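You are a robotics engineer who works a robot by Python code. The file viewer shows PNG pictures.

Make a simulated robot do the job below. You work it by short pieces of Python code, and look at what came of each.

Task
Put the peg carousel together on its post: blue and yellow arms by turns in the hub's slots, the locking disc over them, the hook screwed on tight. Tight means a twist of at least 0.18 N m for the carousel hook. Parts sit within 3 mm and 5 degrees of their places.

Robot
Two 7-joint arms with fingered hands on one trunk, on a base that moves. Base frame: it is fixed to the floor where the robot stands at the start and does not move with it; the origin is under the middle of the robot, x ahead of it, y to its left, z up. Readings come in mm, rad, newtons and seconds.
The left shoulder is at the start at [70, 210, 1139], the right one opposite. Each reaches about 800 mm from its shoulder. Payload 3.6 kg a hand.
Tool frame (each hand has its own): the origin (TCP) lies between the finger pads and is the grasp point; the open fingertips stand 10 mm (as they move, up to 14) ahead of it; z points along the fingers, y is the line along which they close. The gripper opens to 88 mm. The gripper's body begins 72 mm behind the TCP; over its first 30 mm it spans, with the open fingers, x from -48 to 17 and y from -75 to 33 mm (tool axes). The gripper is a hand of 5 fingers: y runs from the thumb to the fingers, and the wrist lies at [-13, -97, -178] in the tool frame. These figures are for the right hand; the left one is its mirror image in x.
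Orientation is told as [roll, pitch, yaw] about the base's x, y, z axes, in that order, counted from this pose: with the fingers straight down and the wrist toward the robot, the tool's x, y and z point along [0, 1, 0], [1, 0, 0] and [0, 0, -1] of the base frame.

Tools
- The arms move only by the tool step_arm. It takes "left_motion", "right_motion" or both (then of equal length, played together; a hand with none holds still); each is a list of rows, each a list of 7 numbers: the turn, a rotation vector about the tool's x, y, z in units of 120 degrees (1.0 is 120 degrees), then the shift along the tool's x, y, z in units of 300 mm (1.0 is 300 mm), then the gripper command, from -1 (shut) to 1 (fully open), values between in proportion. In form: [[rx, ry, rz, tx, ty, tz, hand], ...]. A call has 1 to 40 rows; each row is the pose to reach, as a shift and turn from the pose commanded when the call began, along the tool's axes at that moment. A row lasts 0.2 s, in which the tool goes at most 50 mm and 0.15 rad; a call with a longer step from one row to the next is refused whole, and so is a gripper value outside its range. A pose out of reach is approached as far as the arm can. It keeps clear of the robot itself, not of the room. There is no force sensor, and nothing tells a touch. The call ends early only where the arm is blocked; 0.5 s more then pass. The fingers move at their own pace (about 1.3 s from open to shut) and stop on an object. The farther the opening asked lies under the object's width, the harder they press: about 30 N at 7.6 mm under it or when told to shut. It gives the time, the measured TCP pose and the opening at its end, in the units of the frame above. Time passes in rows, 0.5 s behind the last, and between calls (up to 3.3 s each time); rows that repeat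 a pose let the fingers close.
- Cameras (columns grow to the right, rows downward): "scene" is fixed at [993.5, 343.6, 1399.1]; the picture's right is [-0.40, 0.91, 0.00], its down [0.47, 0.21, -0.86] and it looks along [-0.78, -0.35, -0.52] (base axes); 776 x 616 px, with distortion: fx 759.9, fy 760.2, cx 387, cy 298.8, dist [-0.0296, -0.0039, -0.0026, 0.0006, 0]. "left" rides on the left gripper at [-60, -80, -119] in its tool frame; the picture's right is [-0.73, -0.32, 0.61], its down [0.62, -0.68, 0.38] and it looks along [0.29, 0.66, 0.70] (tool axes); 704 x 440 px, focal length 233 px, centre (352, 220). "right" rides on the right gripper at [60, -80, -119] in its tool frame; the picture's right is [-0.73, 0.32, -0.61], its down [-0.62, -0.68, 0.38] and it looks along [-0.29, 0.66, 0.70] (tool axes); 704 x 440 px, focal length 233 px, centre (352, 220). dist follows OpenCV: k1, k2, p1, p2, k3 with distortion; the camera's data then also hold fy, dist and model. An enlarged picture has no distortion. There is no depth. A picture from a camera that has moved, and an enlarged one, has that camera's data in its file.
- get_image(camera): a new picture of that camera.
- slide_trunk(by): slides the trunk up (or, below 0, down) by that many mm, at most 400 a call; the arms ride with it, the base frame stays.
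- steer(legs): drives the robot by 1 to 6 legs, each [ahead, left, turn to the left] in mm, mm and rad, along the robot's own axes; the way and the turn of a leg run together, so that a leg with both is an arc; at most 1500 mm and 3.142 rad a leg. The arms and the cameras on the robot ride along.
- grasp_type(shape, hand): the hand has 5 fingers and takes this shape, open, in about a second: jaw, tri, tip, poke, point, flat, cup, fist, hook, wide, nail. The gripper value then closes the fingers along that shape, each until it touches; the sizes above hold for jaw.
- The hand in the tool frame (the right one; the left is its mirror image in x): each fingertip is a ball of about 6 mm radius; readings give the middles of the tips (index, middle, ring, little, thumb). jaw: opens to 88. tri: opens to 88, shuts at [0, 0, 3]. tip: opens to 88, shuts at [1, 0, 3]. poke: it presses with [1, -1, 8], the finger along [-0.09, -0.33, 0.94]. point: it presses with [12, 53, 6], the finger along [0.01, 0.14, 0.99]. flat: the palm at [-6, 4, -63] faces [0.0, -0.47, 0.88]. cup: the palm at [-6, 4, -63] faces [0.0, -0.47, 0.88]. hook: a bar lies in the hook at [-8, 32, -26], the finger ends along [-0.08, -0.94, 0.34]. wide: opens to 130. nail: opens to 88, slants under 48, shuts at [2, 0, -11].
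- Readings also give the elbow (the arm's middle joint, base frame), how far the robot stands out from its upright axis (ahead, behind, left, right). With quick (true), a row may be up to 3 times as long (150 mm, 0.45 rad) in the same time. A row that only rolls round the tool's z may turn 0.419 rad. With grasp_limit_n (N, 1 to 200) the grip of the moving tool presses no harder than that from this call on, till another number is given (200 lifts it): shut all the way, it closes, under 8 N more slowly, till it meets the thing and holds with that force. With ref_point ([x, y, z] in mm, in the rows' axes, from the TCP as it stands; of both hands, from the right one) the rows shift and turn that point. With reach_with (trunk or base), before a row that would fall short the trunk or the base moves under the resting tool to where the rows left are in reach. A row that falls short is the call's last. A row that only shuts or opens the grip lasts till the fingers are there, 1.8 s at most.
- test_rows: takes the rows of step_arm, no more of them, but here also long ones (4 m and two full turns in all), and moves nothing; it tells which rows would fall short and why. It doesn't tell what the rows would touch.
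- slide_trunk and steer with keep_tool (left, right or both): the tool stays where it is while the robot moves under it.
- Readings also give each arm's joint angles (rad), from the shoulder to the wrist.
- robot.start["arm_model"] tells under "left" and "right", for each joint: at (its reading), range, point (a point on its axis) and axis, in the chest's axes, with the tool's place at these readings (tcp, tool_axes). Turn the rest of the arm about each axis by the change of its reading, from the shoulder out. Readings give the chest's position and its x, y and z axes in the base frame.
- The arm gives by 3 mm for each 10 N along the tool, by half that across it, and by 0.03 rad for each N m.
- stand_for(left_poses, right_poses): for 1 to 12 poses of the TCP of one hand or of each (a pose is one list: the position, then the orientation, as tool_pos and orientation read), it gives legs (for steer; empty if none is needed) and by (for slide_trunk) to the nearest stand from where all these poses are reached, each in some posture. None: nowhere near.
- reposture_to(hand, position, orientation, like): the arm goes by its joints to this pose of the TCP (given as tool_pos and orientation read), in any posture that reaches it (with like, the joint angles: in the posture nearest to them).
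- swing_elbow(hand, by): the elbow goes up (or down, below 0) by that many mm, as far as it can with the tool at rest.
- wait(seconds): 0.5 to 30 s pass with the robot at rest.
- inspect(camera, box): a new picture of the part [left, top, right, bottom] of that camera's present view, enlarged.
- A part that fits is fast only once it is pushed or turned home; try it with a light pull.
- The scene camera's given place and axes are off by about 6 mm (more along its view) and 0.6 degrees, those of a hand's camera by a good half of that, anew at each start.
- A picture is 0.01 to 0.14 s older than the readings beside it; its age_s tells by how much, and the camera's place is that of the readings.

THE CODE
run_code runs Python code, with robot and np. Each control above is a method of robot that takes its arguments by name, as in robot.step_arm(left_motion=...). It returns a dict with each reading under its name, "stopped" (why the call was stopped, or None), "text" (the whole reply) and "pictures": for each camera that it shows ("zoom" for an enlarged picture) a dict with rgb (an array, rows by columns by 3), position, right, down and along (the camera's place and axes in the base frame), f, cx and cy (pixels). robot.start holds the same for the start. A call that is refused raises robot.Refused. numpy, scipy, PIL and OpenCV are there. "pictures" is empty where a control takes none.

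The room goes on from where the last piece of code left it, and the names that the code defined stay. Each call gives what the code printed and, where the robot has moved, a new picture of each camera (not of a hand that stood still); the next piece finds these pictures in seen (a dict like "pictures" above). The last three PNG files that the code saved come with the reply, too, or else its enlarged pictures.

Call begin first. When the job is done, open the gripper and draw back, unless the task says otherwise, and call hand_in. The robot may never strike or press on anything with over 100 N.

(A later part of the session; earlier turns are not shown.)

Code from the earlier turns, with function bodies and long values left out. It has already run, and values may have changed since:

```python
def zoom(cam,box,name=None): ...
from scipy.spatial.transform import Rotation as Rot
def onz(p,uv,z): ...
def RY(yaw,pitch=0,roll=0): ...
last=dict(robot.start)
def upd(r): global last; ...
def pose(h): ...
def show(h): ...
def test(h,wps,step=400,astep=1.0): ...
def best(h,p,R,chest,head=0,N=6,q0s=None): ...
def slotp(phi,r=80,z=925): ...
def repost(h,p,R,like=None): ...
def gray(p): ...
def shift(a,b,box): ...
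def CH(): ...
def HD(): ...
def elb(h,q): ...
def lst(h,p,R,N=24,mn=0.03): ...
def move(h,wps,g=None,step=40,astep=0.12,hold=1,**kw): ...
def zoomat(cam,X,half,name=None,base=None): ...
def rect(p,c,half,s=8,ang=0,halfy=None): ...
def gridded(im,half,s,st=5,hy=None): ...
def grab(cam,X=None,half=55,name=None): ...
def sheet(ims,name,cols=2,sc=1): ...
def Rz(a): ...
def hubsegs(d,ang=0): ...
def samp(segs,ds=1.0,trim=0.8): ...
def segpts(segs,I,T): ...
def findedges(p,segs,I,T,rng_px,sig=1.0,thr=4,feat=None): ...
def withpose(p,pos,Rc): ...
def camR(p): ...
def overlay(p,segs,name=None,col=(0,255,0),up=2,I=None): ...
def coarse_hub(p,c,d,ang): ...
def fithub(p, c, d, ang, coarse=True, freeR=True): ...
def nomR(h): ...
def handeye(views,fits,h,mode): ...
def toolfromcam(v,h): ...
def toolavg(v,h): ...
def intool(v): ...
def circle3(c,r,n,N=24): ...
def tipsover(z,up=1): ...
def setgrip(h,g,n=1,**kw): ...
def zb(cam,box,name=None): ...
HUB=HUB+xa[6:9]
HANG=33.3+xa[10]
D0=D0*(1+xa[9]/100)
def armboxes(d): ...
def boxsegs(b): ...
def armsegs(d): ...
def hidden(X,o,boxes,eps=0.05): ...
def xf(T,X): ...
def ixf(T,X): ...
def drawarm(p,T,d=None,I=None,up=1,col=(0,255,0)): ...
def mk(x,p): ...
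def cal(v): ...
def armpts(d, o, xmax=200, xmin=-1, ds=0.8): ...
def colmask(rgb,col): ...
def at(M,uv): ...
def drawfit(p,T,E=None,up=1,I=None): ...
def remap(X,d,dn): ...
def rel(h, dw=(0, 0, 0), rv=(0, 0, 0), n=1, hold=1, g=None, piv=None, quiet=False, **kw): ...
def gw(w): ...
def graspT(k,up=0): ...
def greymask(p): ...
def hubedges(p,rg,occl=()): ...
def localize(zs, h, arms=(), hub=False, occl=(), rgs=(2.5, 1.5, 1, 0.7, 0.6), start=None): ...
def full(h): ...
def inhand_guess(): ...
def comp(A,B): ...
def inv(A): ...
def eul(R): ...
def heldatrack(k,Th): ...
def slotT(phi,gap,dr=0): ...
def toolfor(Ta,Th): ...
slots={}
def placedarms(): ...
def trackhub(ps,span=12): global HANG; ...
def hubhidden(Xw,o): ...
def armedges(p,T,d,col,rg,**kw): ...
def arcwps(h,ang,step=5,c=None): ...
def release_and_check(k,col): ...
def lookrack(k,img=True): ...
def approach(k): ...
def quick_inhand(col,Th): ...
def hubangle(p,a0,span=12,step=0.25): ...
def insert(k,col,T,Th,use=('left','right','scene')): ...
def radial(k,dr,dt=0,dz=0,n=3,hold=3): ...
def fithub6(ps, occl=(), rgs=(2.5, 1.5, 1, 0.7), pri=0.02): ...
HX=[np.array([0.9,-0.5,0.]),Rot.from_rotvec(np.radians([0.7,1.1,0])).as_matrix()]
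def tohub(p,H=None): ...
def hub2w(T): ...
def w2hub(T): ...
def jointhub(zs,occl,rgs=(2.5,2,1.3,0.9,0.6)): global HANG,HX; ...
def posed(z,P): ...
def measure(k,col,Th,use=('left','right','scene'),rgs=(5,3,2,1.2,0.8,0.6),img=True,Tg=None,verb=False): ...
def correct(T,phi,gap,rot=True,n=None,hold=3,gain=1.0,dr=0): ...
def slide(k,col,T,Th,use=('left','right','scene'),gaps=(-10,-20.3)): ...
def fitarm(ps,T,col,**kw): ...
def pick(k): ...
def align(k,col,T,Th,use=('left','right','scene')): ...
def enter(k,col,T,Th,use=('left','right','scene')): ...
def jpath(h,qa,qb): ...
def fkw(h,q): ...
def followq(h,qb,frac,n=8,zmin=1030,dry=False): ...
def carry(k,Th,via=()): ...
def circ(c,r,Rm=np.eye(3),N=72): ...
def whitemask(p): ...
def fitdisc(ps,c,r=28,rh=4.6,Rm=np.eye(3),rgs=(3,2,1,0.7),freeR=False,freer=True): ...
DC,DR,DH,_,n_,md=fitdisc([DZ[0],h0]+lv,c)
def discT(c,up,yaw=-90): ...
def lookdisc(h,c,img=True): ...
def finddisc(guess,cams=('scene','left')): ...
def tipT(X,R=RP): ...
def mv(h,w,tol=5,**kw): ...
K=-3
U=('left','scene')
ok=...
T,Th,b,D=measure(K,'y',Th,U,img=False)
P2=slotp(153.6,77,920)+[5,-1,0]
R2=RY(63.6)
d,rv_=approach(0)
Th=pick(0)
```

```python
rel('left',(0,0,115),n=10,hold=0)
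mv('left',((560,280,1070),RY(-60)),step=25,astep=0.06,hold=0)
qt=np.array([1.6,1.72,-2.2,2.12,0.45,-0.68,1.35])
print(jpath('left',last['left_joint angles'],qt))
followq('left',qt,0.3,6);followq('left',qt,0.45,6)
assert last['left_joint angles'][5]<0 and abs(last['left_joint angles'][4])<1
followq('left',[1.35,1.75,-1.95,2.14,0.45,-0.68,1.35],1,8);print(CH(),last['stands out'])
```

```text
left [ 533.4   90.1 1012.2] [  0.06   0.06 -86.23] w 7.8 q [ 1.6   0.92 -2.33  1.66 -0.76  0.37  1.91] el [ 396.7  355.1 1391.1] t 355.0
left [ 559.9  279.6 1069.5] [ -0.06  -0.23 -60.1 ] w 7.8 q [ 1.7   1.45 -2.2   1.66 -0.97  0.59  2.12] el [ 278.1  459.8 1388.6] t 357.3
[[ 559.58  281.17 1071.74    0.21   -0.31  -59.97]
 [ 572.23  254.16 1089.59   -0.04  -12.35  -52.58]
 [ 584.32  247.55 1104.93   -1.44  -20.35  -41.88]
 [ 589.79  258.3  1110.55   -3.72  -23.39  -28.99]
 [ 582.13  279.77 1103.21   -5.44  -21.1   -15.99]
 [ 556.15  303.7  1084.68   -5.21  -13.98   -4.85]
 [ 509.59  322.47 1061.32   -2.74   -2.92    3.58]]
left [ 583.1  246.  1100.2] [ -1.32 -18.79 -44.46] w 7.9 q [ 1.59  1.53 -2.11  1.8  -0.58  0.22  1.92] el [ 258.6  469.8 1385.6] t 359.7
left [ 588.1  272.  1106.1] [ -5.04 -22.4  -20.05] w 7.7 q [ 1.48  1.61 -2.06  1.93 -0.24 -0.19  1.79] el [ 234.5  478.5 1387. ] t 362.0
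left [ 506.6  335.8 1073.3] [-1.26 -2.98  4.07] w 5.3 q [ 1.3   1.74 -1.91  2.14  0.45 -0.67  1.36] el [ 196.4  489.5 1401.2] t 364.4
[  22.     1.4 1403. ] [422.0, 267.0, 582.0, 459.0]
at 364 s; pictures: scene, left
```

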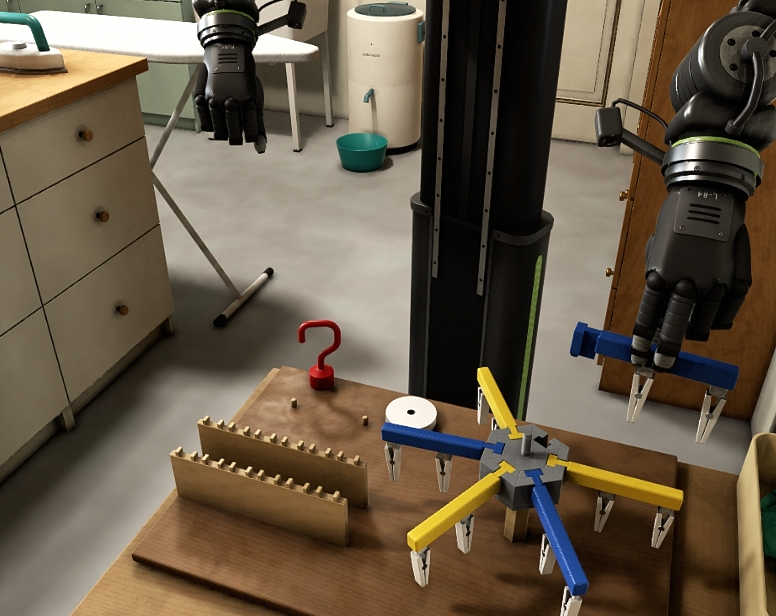

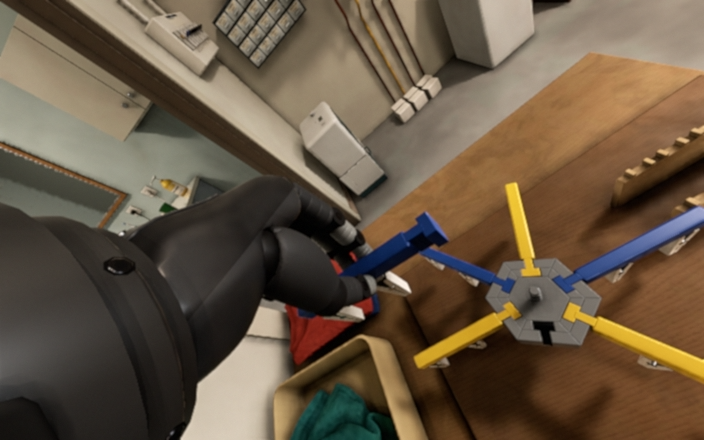

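```python
r=upd(robot.steer(legs=[[55,-254,0],[0,0,0.262]]));show('left');show('right');print(CH(),HD())
K=2;tf=lambda g,dr=0: toolfor(hub2w(slotT(HANG+60*K,g,dr)),Th)
print(test('left',[tf(90,8),tf(-20)],20,0.06)['text'].split('\n')[0])
```

```text
left [ 390.6  189.4 1075.4] [-1.26 -3.04 19.25] w 5.3 q [ 1.3   1.74 -1.91  2.14  0.46 -0.68  1.36] el [  47.9  260.5 1400.9] t 367.3
right [ 327.8 -307.6 1083. ] [ 0.11  0.06 45.03] w 0.0 q [ 1.54  0.69 -2.21  2.48  0.33 -1.01  1.44] el [ 328.5 -645.9 1376. ] t 367.3
[  11.5 -258.5 1403.7] 0.13750960681335803
every row is in reach
at 367 s; pictures: scene, right, left
```

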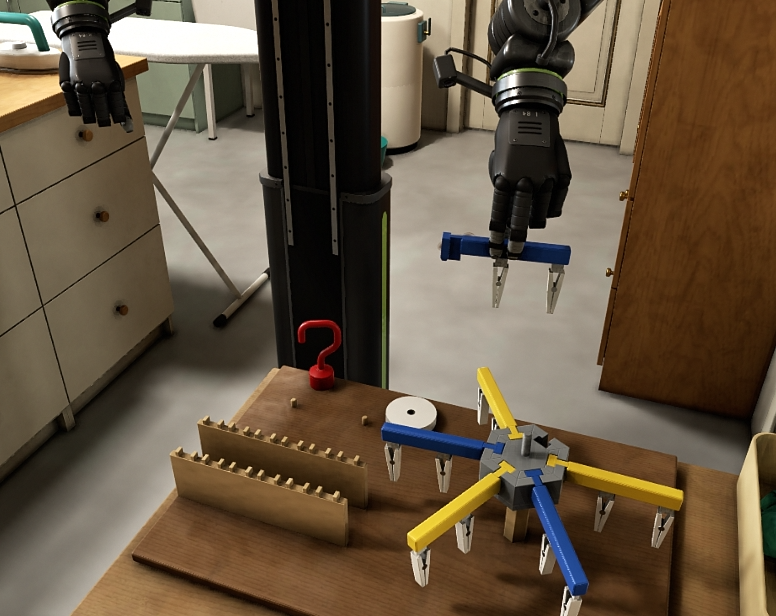

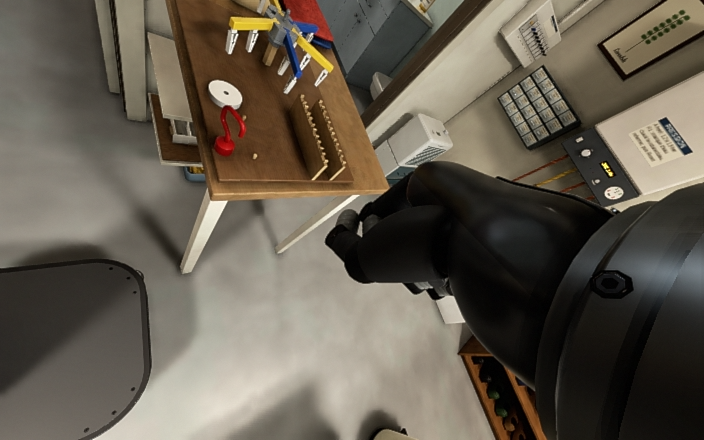

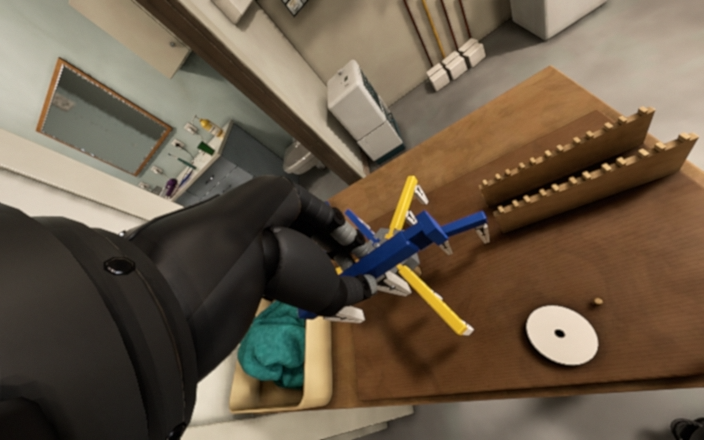

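```python
mv('left',tf(95,8),step=15,astep=0.05,hold=0)
mv('left',tf(28,3),step=12,astep=0.05,hold=4)
T,Th,b,D=measure(K,'b',Th,U,verb=True,rgs=(7,5,3,2,1.2,0.8,0.6))
```

```text
left [ 409.3  289.9 1033.9] [ 1.66 -0.74 64.97] w 5.3 q [ 1.28  1.49 -1.89  1.78  0.63 -1.08  1.88] el [ 125.7  253.3 1379.5] t 371.3
  off by [ 0.04 -2.14  0.09] 
left [411.2 286.  965.4] [ 1.66 -0.74 64.97] w 6.0 q [ 1.19  1.33 -2.    1.61  0.55 -0.95  2.06] el [ 162.3  244.1 1355.4] t 373.4
   {'n': [161, 123], 'med': 0.045, 'dp': {'left': array([ 0.64, -0.16, -1.25])}}
 hub 33.71 [ 1.38 -0.29  0.12] [0.63 1.97] foot(rad,tan,gap) [ 1.97  1.79 27.4 ] rpy [ 1.91  2.06 -0.9 ] [142, 180] 0.067 | hand [0.65 3.66 3.06] [ 3.    1.78 -2.22] w 6.0
at 373 s; pictures: scene, left, sh.png
```

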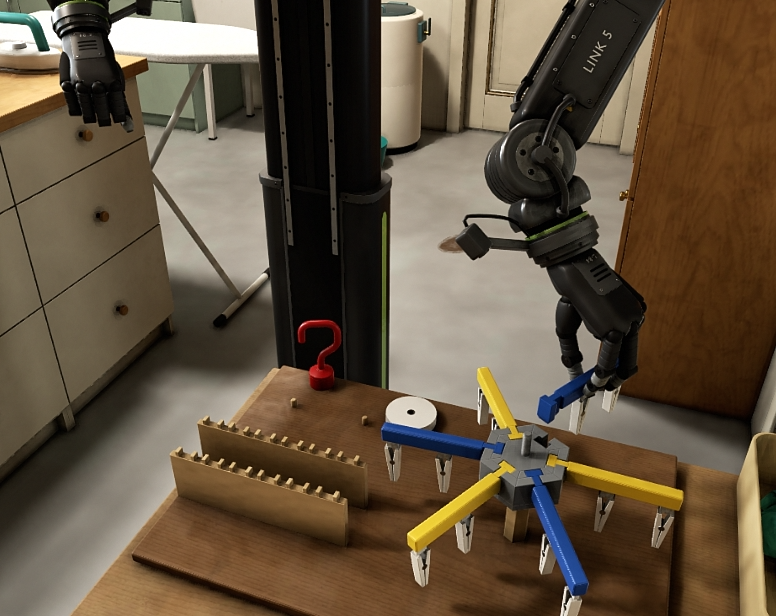

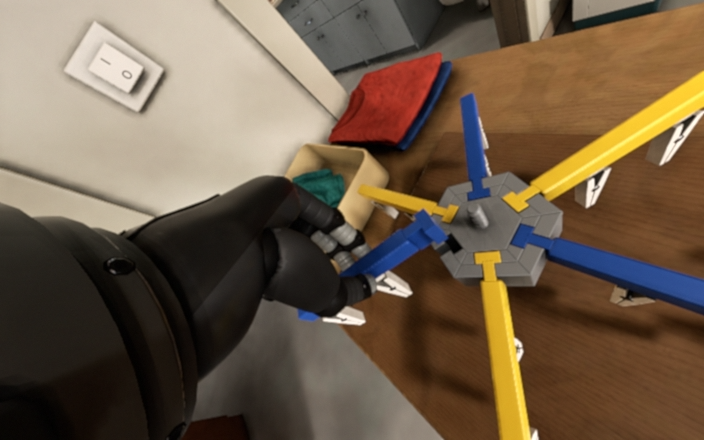

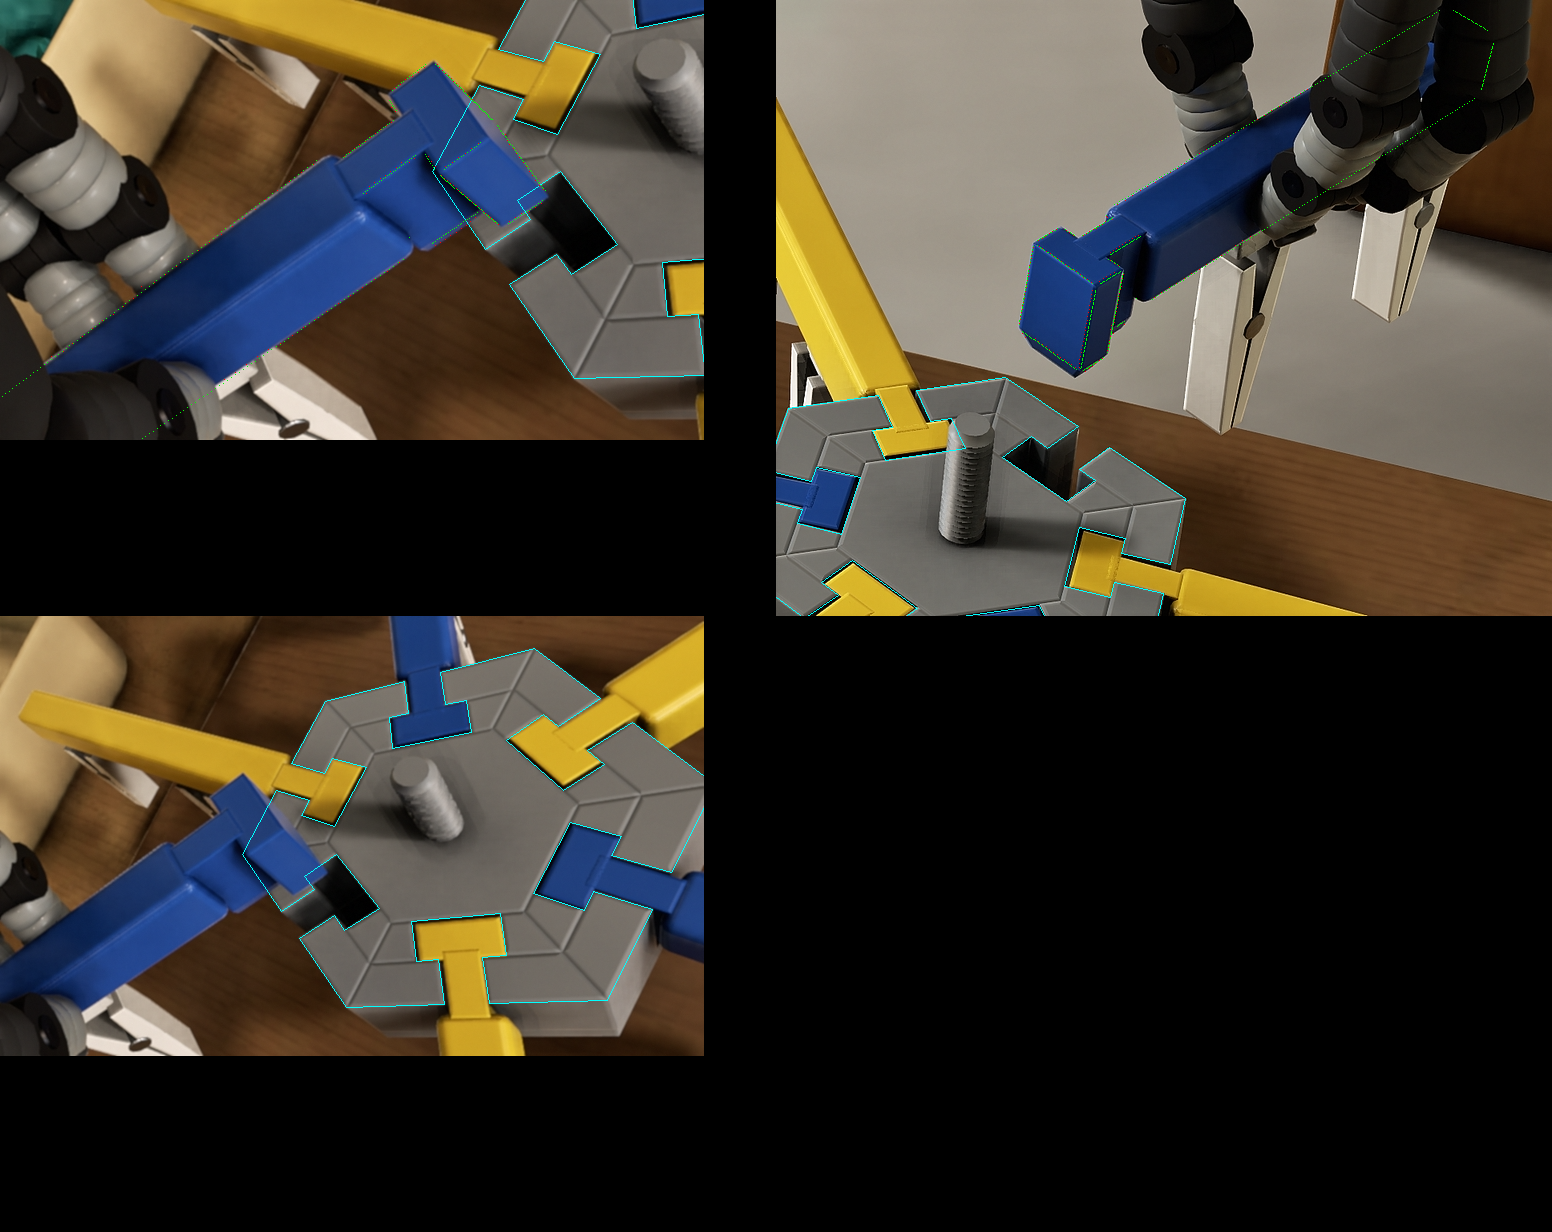

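```python
T,Th,b,D,ok=align(K,'b',T,Th,U)
if ok: T,Th,b,D,ok=enter(K,'b',T,Th,U)
if ok: T,Th,b,D=slide(K,'b',T,Th,U)
show('left')
zoom('scene',[400,205,530,305],'floor');print(onz(cal(full('scene')),(448,245),15))
```

```text
hub 33.58 [ 1.45 -0.43  0.24] [0.92 1.85] foot(rad,tan,gap) [0.07 1.09 5.9 ] rpy [ 0.14 -1.97 -1.18] [149, 176] 0.107 | hand [0.33 4.49 0.85] [ 2.51 -0.65 -3.11] w 6.2
 hub 33.58 [ 1.45 -0.4   0.24] [0.83 1.79] foot(rad,tan,gap) [-0.31  1.56  9.28] rpy [ 0.09  2.09 -1.34] [149, 171] 0.085 | hand [0.69 6.06 3.21] [ 2.8   1.76 -4.8 ] w 7.1
 hub 33.51 [ 1.37 -0.46  0.17] [0.91 1.86] foot(rad,tan,gap) [ 0.12 -1.53  6.2 ] rpy [-1.05 -0.4   1.04] [147, 181] 0.094 | hand [0.51 4.52 2.46] [ 1.94  1.3  -3.48] w 6.2
 hub 33.50 [ 1.41 -0.44  0.21] [0.88 1.83] foot(rad,tan,gap) [ 0.02 -0.61  6.94] rpy [-0.63 -0.41  1.14] [151, 183] 0.086 | hand [0.45 4.37 2.49] [ 2.38  1.25 -3.37] w 6.1
 hub 33.54 [ 1.35 -0.48  0.16] [0.92 1.84] foot(rad,tan,gap) [-0.33 -0.73  0.68] rpy [-2.17 -0.62  1.02] [149, 173] 0.082 | hand [0.49 4.56 2.27] [ 0.76  1.08 -3.44] w 6.1
 hub 33.65 [ 1.31 -0.64  0.1 ] [0.97 1.88] foot(rad,tan,gap) [-0.21 -0.25 -2.32] rpy [-2.18 -0.16  1.17] [118, 155] 0.088 | hand [0.53 4.33 2.54] [ 0.73  1.44 -3.27] w 6.2
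 hub 33.50 [ 1.47 -0.38  0.23] [0.77 1.89] foot(rad,tan,gap) [-0.17 -0.15 -9.35] rpy [1.58 0.1  0.95] [100, 131] 0.096 | hand [0.43 3.35 2.67] [ 2.32  1.54 -2.88] w 6.7
 hub 33.60 [ 1.29 -0.27  0.25] [0.37 1.61] foot(rad,tan,gap) [ -0.16  -0.45 -20.64] rpy [-0.57 -0.13  0.51] [41, 37] 0.068 | hand [0.45 2.3  2.3 ] [ 2.38  1.93 -2.26] w 6.7
left [411.  286.2 920. ] [ 3.5  -2.52 66.23] w 6.7 q [ 1.07  1.19 -2.    1.45  0.51 -0.94  2.18] el [ 190.5  223.1 1324. ] t 386.0
[-1524.6   -506.52    15.  ]
at 386 s; pictures: scene, left, sh.png, floor.png
```

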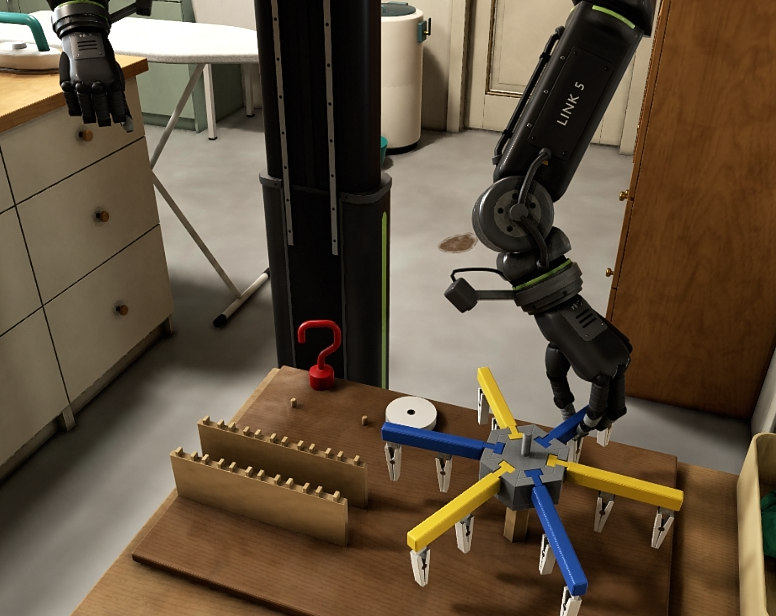

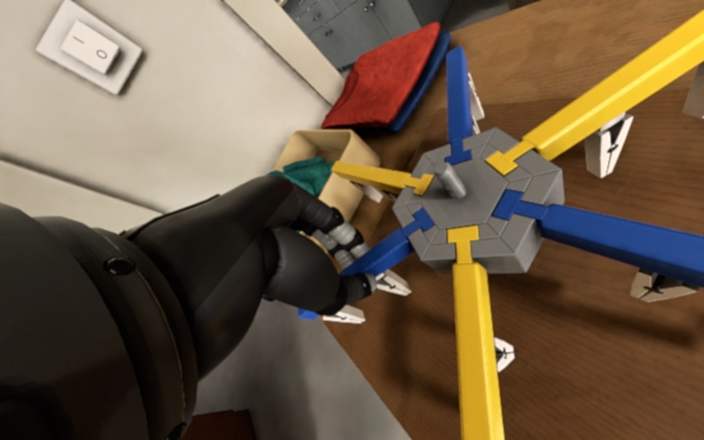

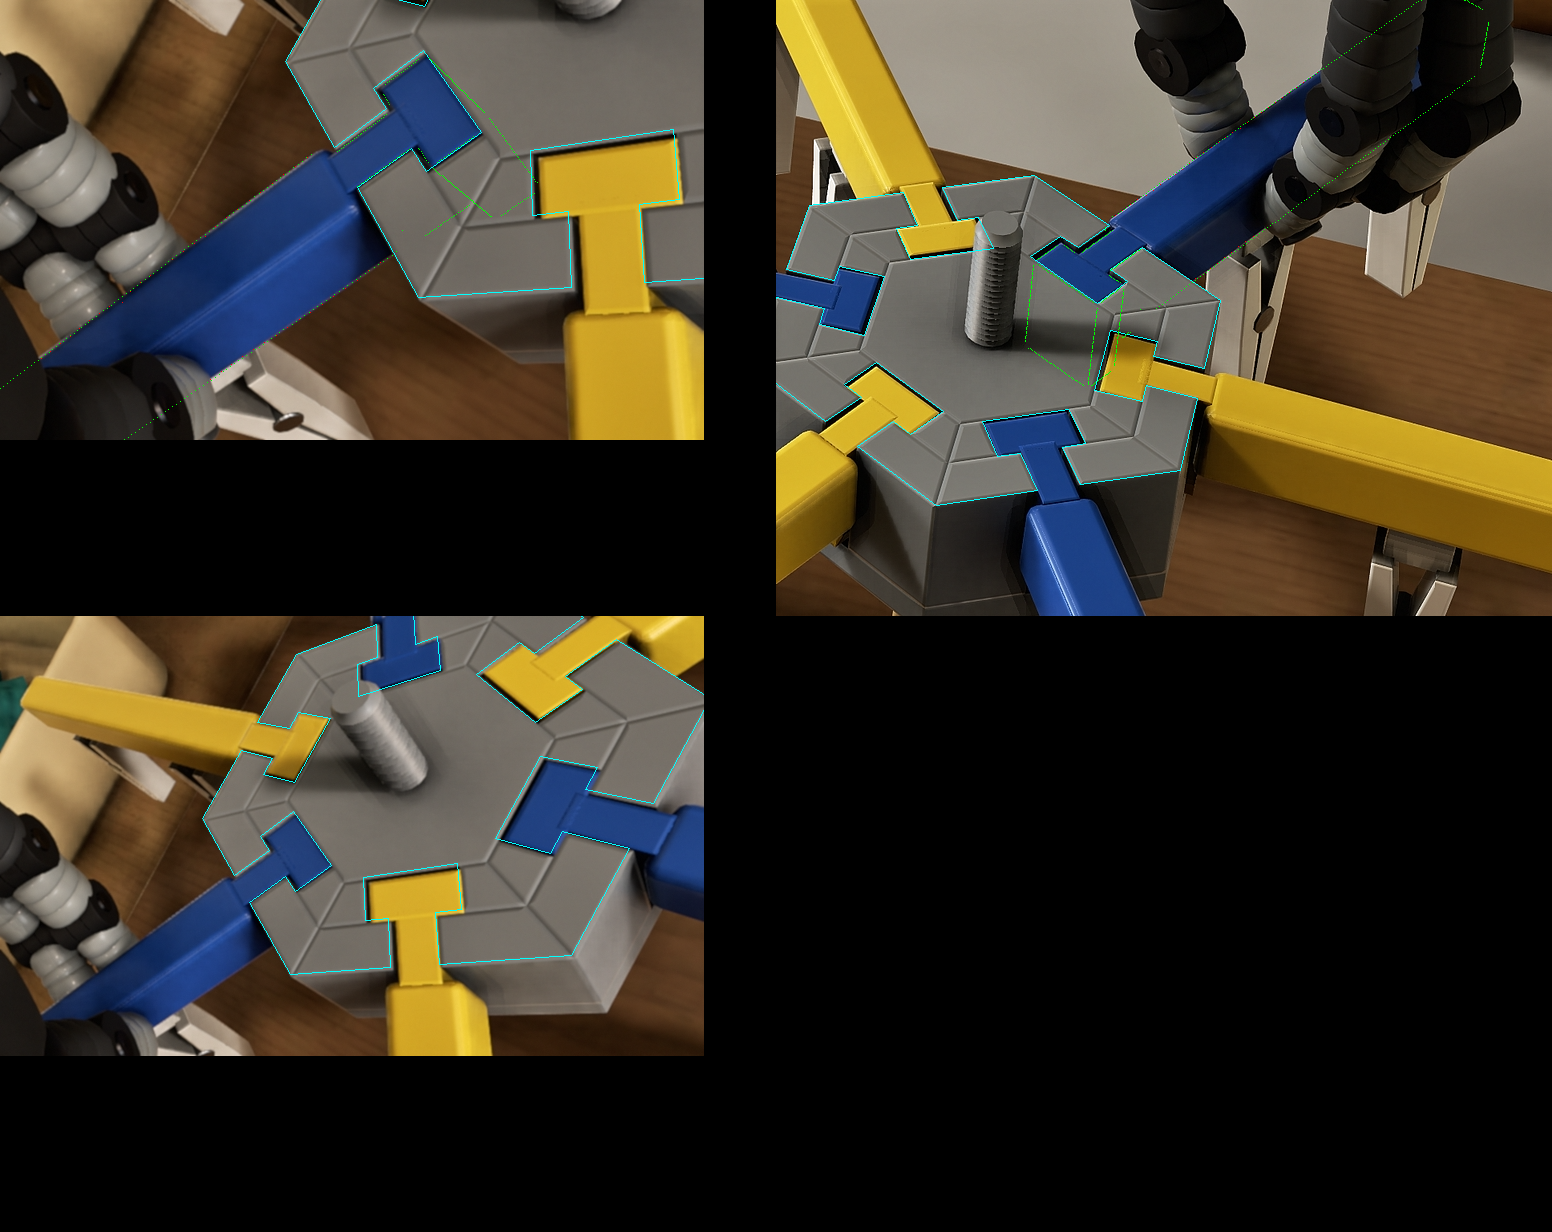

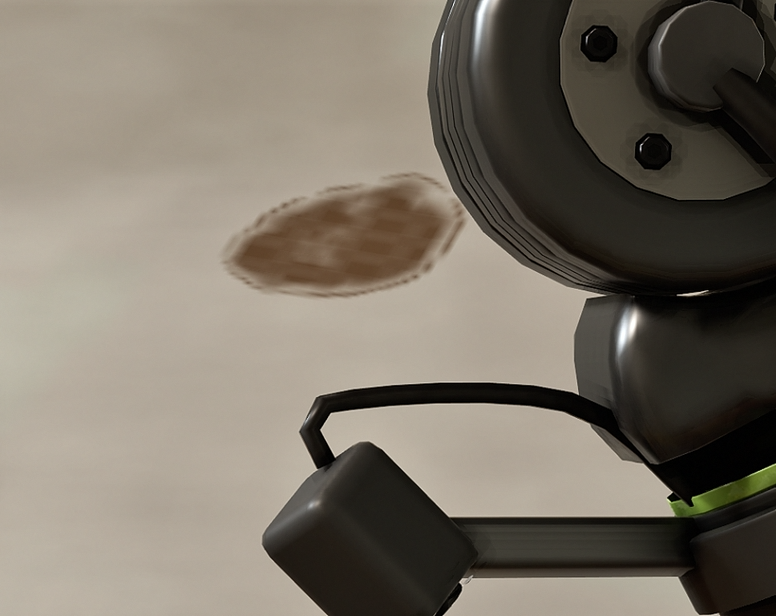

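```python
setgrip('left',gw(26),3)
rel('left',(0,0,70),n=7,hold=2,quiet=True);slots[K]='b'
def checkall(occl=()):
    zs=[zoomat('left',HUB,48),zoomat('scene',HUB,45)]
    P,ih=jointhub(zs,[a[0] for a in placedarms()]);print('hub',HANG,HX[0],eul(HX[1]),ih)
    f=full('left');ims=[]
    for k,c in sorted(slots.items()):
        Tg=slotT(HANG+60*k,-20);Tg=(Tg[0],Tg[1]@Rot.from_euler('y',2.6,degrees=True).as_matrix());X=xf(Tg,np.array([60,0,-8.]))
        ps=[posed(zoomat('scene',X,58),P)]+[posed(z,P) for z in zs]
        T_,info=fitarm(ps,Tg,c,rgs=(3,2,1.2,.8),prior=(.3,.3,.02,.5,.02,.02));D=comp(inv(slotT(HANG+60*k,-20)),T_)
        print(k,c,'T-head offset',D[0],'rpy',eul(D[1]),info['n'],info['med']);ims.append(drawfit(ps[0],T_))
    sheet(ims,'sh2.png',3,0.6);sheet([overlay(posed(z,P),hubsegs(D0,HANG)+HUB,up=1) for z in zs],'sh.png')
checkall()
```

```text
left [411.1 286.2 920.1] [ 3.5  -2.52 66.23] w 26.1 q [ 1.07  1.19 -2.    1.46  0.51 -0.94  2.18] el [ 191.7  222.8 1326.3] t 388.1
  tips [[-7.6, 19.5, 2.5], [7.5, 19.3, 4.3], [20.6, -6.0, -46.8], [29.8, -6.2, -53.6], [0.2, -19.6, 3.2]]
hub 33.57962312901112 [0.64 0.1  0.21] [0.07 0.28 0.  ] {'n': [162, 158], 'med': 0.048, 'dp': {'left': array([ 0.29, -0.29, -1.49])}}
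-3 y T-head offset [ 0.42  0.09 -0.54] rpy [-0.46  2.52  0.15] [98, 17, 21] 0.015
-2 b T-head offset [ 0.55  0.18 -0.07] rpy [-4.34  2.35  0.07] [127, 13, 35] 0.048
-1 y T-head offset [0.1  0.3  0.26] rpy [-0.45  2.16  0.08] [153, 46, 78] 0.056
0 b T-head offset [ 0.32 -0.11  0.4 ] rpy [-0.28  2.4   0.05] [155, 31, 64] 0.049
1 y T-head offset [ 0.55 -0.6  -0.13] rpy [ 3.7   2.65 -0.08] [128, 54, 31] 0.04
2 b T-head offset [ 0.2  -0.63  0.42] rpy [ 2.09  3.09 -0.02] [126, 57, 64] 0.088
at 390 s; pictures: scene, left, sh2.png, sh.png
```

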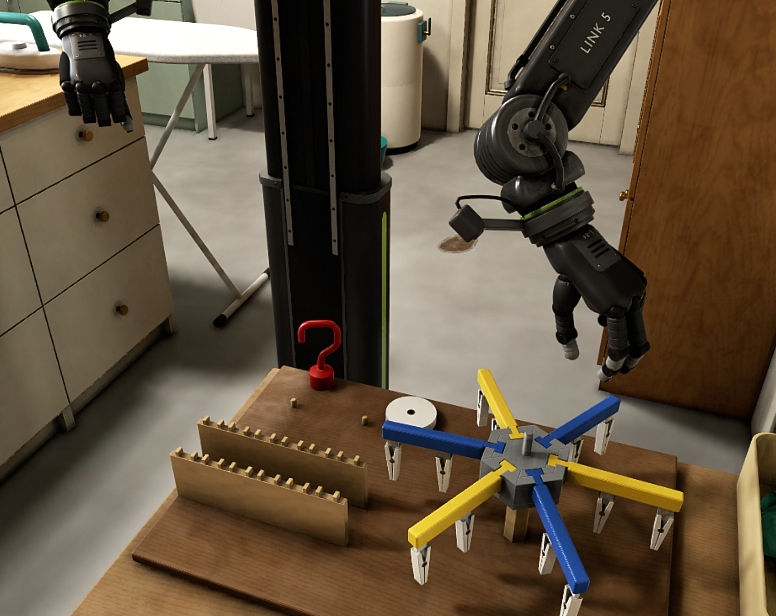

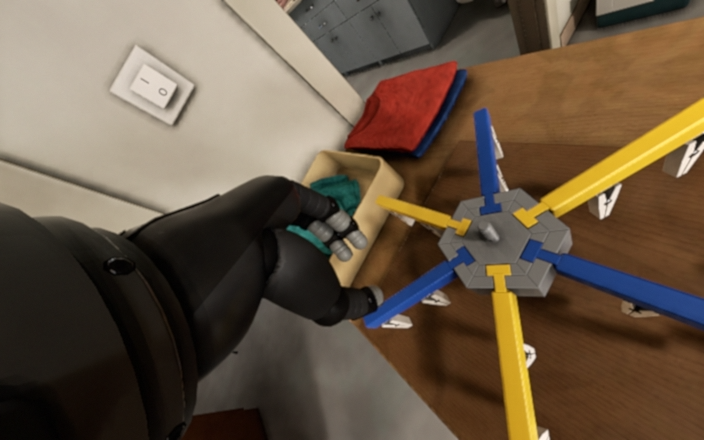

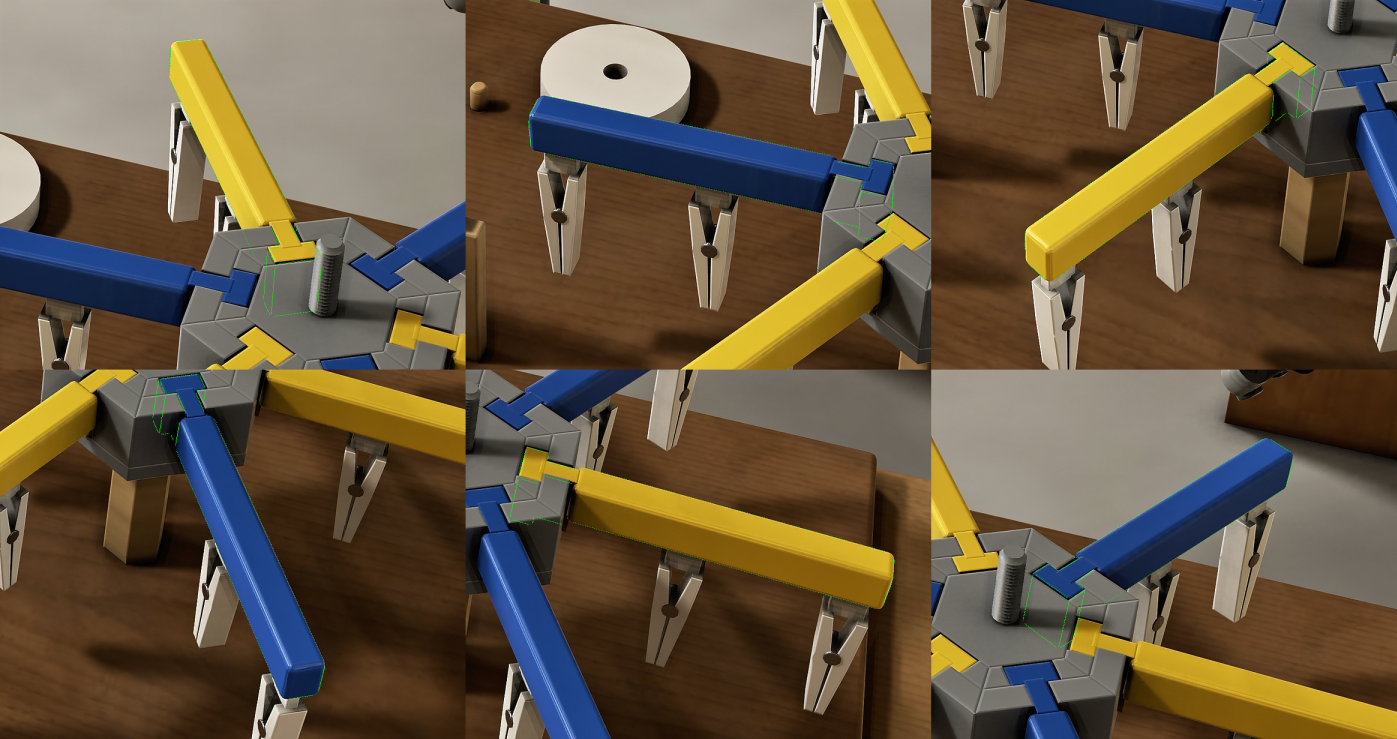

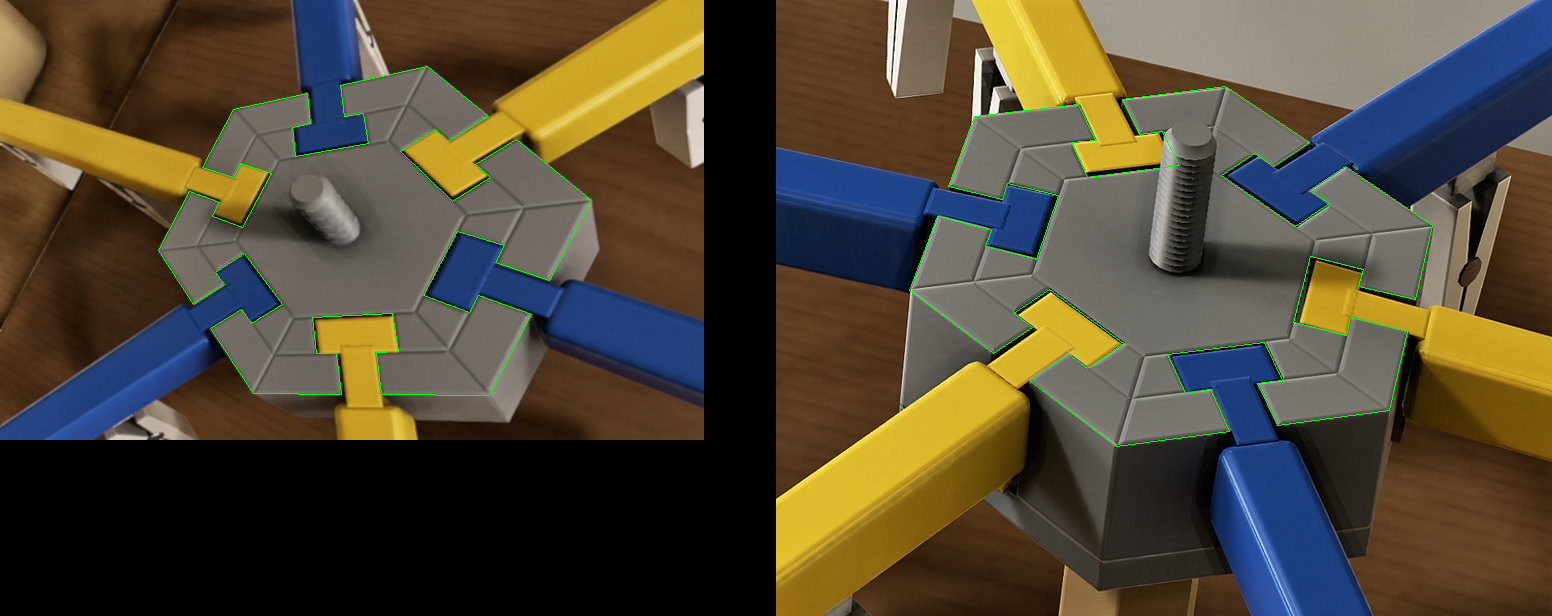

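```python
DB=816.6
DC=np.array([365.6,95.6,827.6]);YD=12
w=[((380,130,1010),RY(30)),discT(DC,110,YD),discT(DC,0,YD)]
print(test('left',w,20,0.06)['text'].split('\n')[0])
mv('left',w[0],g=gw(72),step=20,astep=0.06,hold=0)
mv('left',w[1],step=15,astep=0.05,hold=0)
mv('left',discT(DC,30,YD),step=12,hold=3)
c2,ps,n_,md=finddisc(DC);print(c2,n_,md,last['left_fingertips'])
sheet([overlay(p,circ(c2,DR),up=1) for p in ps],'sh.png')
```

```text
every row is in reach
left [ 381.   129.6 1009.7] [ 0.   -0.29 30.14] w 73.4 q [ 1.1   1.47 -1.92  2.17  0.21 -1.01  1.87] el [ 123.   254.6 1369.9] t 392.9
left [365.   97.4 938. ] [ 0.11  0.11 11.63] w 73.4 q [ 0.94  1.34 -1.97  2.01 -0.11 -0.79  1.91] el [ 148.6  244.1 1337.5] t 395.5
left [365.   93.9 858. ] [-0.23  0.23 12.09] w 73.4 q [ 0.78  1.12 -1.97  1.72 -0.28 -0.74  2.15] el [ 181.9  217.  1282. ] t 397.6
[365.89  96.41 828.6 ] [67, 5, 90, 40] 0.074 [[-7.0, 41.3, 2.7], [7.9, 41.2, 4.7], [20.6, -6.0, -46.8], [30.9, -6.5, -52.5], [-0.3, -43.4, 3.3]]
at 398 s; pictures: scene, left, sh.png
```

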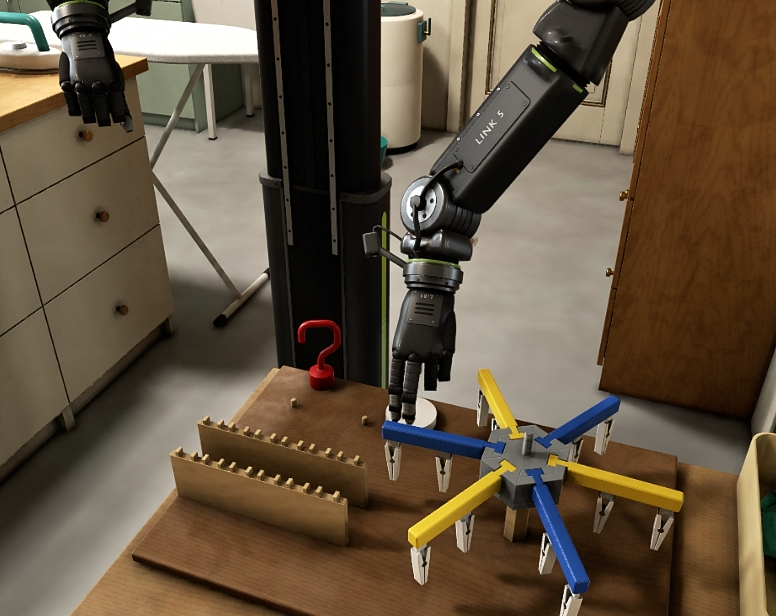

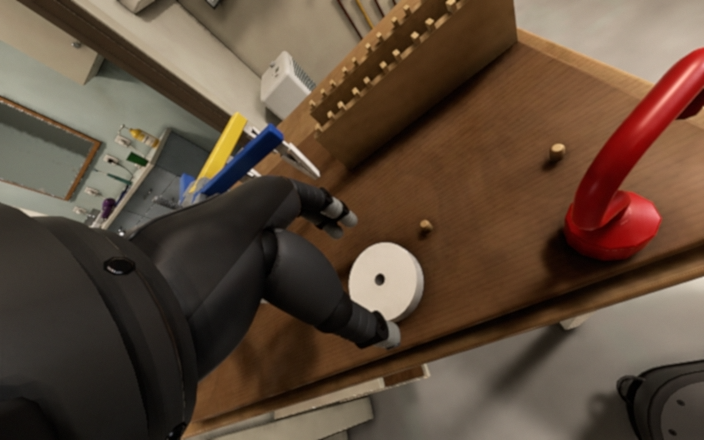

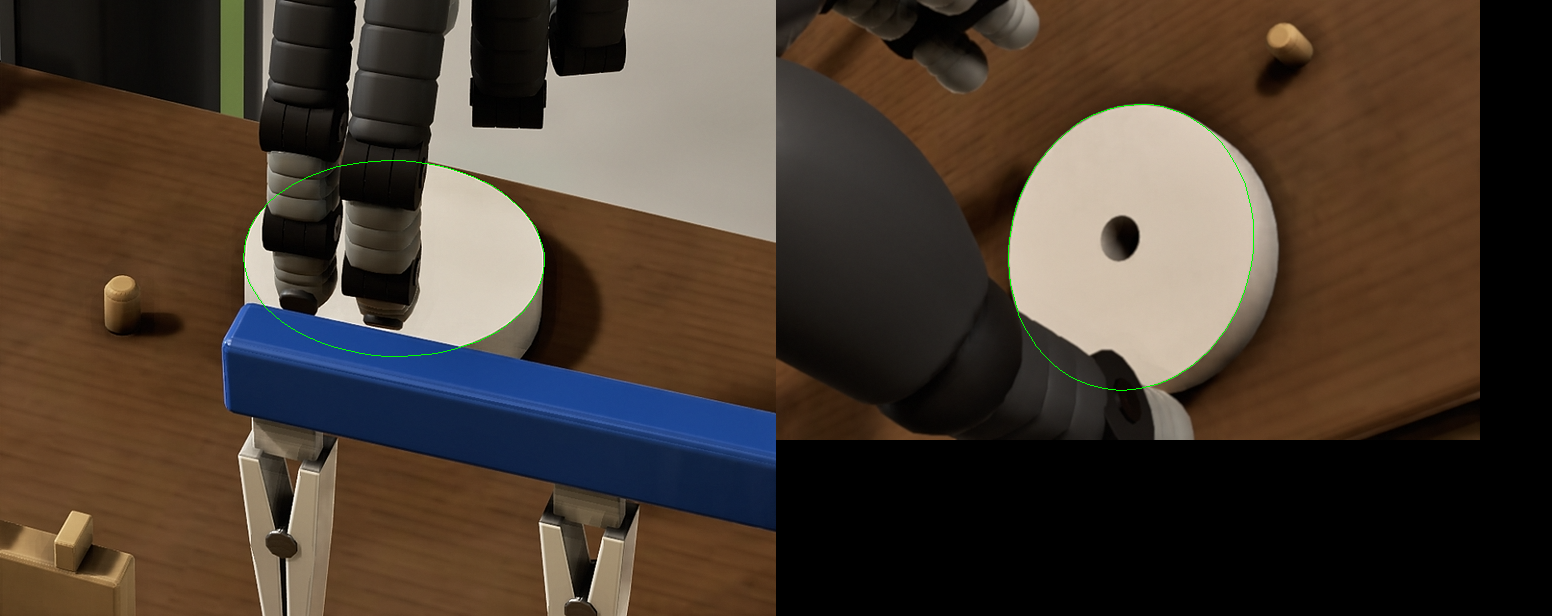

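```python
Tt=toolavg(full('left'),'left');d=c2-Tt[0];print(d)
rel('left',(d[0],d[1],d[2]+10),n=4,hold=1)
c2,ps,n_,md=finddisc(DC);Tt=toolavg(full('left'),'left');d=c2-Tt[0];print(d)
assert np.abs(d[:2]).max()<2.5
rel('left',(d[0]*.6,d[1]*.6,d[2]-1.2),n=4,hold=2)
setgrip('left',-1,5,grasp_limit_n=10)
rel('left',(0,0,15),n=4,hold=3)
Tt=toolavg(full('left'),'left');ps=[cal(zoomat(c,Tt[0],45)) for c in ('scene','left')]
c3,_,_,Rm,n_,md=fitdisc(ps,Tt[0]+[0,0,1.2],DR,DH,freer=False,freeR=True);print('in tool',ixf(Tt,c3),'tilt',eul(Rm),n_,md)
sheet([overlay(p,circ(c3,DR,Rm),up=1) for p in ps],'sh.png')
```

```text
[ -0.06   1.61 -29.29]
left [364.9  96.9 838.4] [-0.23  0.23 12.09] w 73.4 q [ 0.74  1.08 -1.95  1.63 -0.32 -0.72  2.2 ] el [ 180.8  204.5 1270. ] t 398.8
[ -0.31  -1.27 -10.12]
left [365.   96.9 825.8] [-0.23  0.23 12.09] w 73.4 q [ 0.74  1.04 -1.98  1.59 -0.34 -0.71  2.24] el [ 188.4  205.  1264.3] t 400.1
left [364.9  96.8 825.7] [-0.23  0.23 12.09] w 50.9 q [ 0.74  1.04 -1.98  1.59 -0.34 -0.71  2.24] el [ 186.   203.4 1264.5] t 402.3
  tips [[-6.8, 27.8, 3.2], [7.8, 28.4, 3.1], [20.9, -5.7, -52.2], [29.9, -5.9, -57.0], [0.1, -34.9, 2.8]]
left [364.3  96.6 842.8] [-0.23  0.23 12.09] w 49.9 q [ 0.76  1.08 -1.98  1.66 -0.31 -0.73  2.19] el [ 182.6  209.2 1273.1] t 403.8
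in tool [-0.34 -2.44 -2.04] tilt [-0.23  0.88 -0.  ] [39, 0, 47, 34] 0.072
at 404 s; pictures: scene, left, sh.png
```

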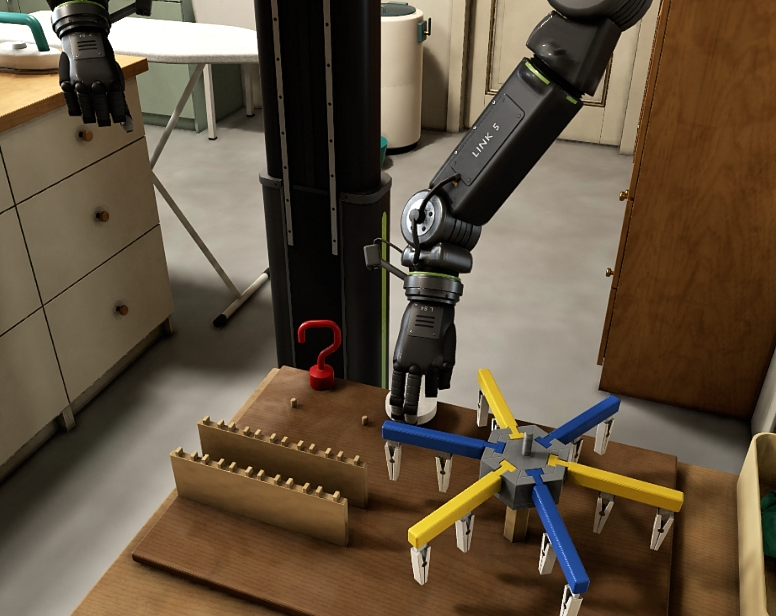

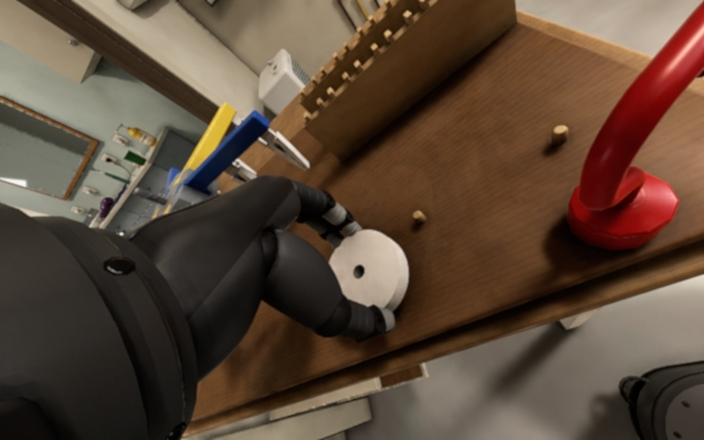

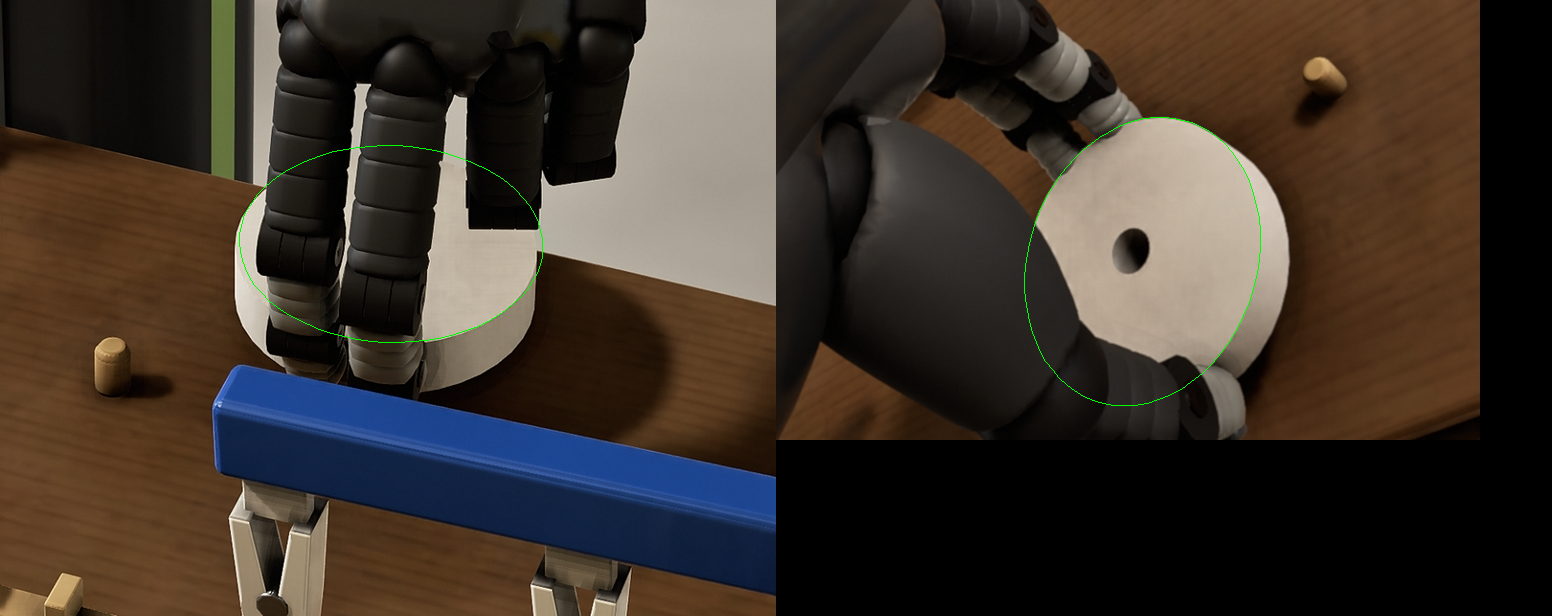

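```python
import inspect as _i
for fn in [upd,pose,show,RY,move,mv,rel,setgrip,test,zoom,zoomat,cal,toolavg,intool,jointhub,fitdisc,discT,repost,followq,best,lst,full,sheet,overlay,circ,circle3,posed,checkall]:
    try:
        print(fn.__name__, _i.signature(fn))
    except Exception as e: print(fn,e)
show('left');show('right')
print(HUB,HX,HANG)
```

```text
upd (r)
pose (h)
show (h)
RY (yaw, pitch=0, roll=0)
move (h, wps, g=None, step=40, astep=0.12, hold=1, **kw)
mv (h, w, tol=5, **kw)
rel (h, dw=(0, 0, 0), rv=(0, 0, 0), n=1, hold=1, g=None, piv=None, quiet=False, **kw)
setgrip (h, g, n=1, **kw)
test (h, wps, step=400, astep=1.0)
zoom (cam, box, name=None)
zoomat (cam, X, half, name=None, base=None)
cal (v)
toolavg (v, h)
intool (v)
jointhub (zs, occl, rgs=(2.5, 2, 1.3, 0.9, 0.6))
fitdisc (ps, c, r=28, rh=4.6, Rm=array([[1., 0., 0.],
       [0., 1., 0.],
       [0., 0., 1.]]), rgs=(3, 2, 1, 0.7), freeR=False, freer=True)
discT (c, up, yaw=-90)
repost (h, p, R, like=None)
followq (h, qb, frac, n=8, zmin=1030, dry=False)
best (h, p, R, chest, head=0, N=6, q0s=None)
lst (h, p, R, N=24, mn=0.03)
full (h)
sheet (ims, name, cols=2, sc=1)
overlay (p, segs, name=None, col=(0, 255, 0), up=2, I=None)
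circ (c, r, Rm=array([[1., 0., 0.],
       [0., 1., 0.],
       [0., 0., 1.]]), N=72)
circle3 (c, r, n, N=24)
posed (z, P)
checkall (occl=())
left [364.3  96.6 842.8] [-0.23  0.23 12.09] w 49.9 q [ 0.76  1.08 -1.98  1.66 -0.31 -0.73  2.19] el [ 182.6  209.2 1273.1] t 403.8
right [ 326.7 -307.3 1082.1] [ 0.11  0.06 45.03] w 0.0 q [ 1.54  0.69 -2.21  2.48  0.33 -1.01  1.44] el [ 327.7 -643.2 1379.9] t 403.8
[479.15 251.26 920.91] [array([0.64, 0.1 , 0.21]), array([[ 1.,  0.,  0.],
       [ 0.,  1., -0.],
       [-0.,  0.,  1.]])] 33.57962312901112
at 404 s; pictures: none, as the robot has not moved
```

```python
p,R=pose('left')
print(test('left',[(np.array([364,96.6,1010]),RY(12)),(np.array([479,251,1010]),RY(35)),(np.array([479,251,930]),RY(35))])['text'])
mv('left',(np.array([364,96.6,1005]),RY(12)),step=20)
```

```text
every row is in reach
left fingertips at the last pose, as now bent (base frame): [[506.0, 260.0, 926.0], [497.0, 273.0, 926.0], [463.0, 265.0, 984.0], [458.0, 273.0, 988.0], [451.0, 229.0, 926.0]]
left [ 363.3   96.4 1003.7] [ 0.   -0.23 12.03] w 50.0 q [ 1.06  1.5  -1.94  2.22  0.07 -0.84  1.71] el [ 114.5  258.  1368.5] t 406.1
at 406 s; pictures: scene, left
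```

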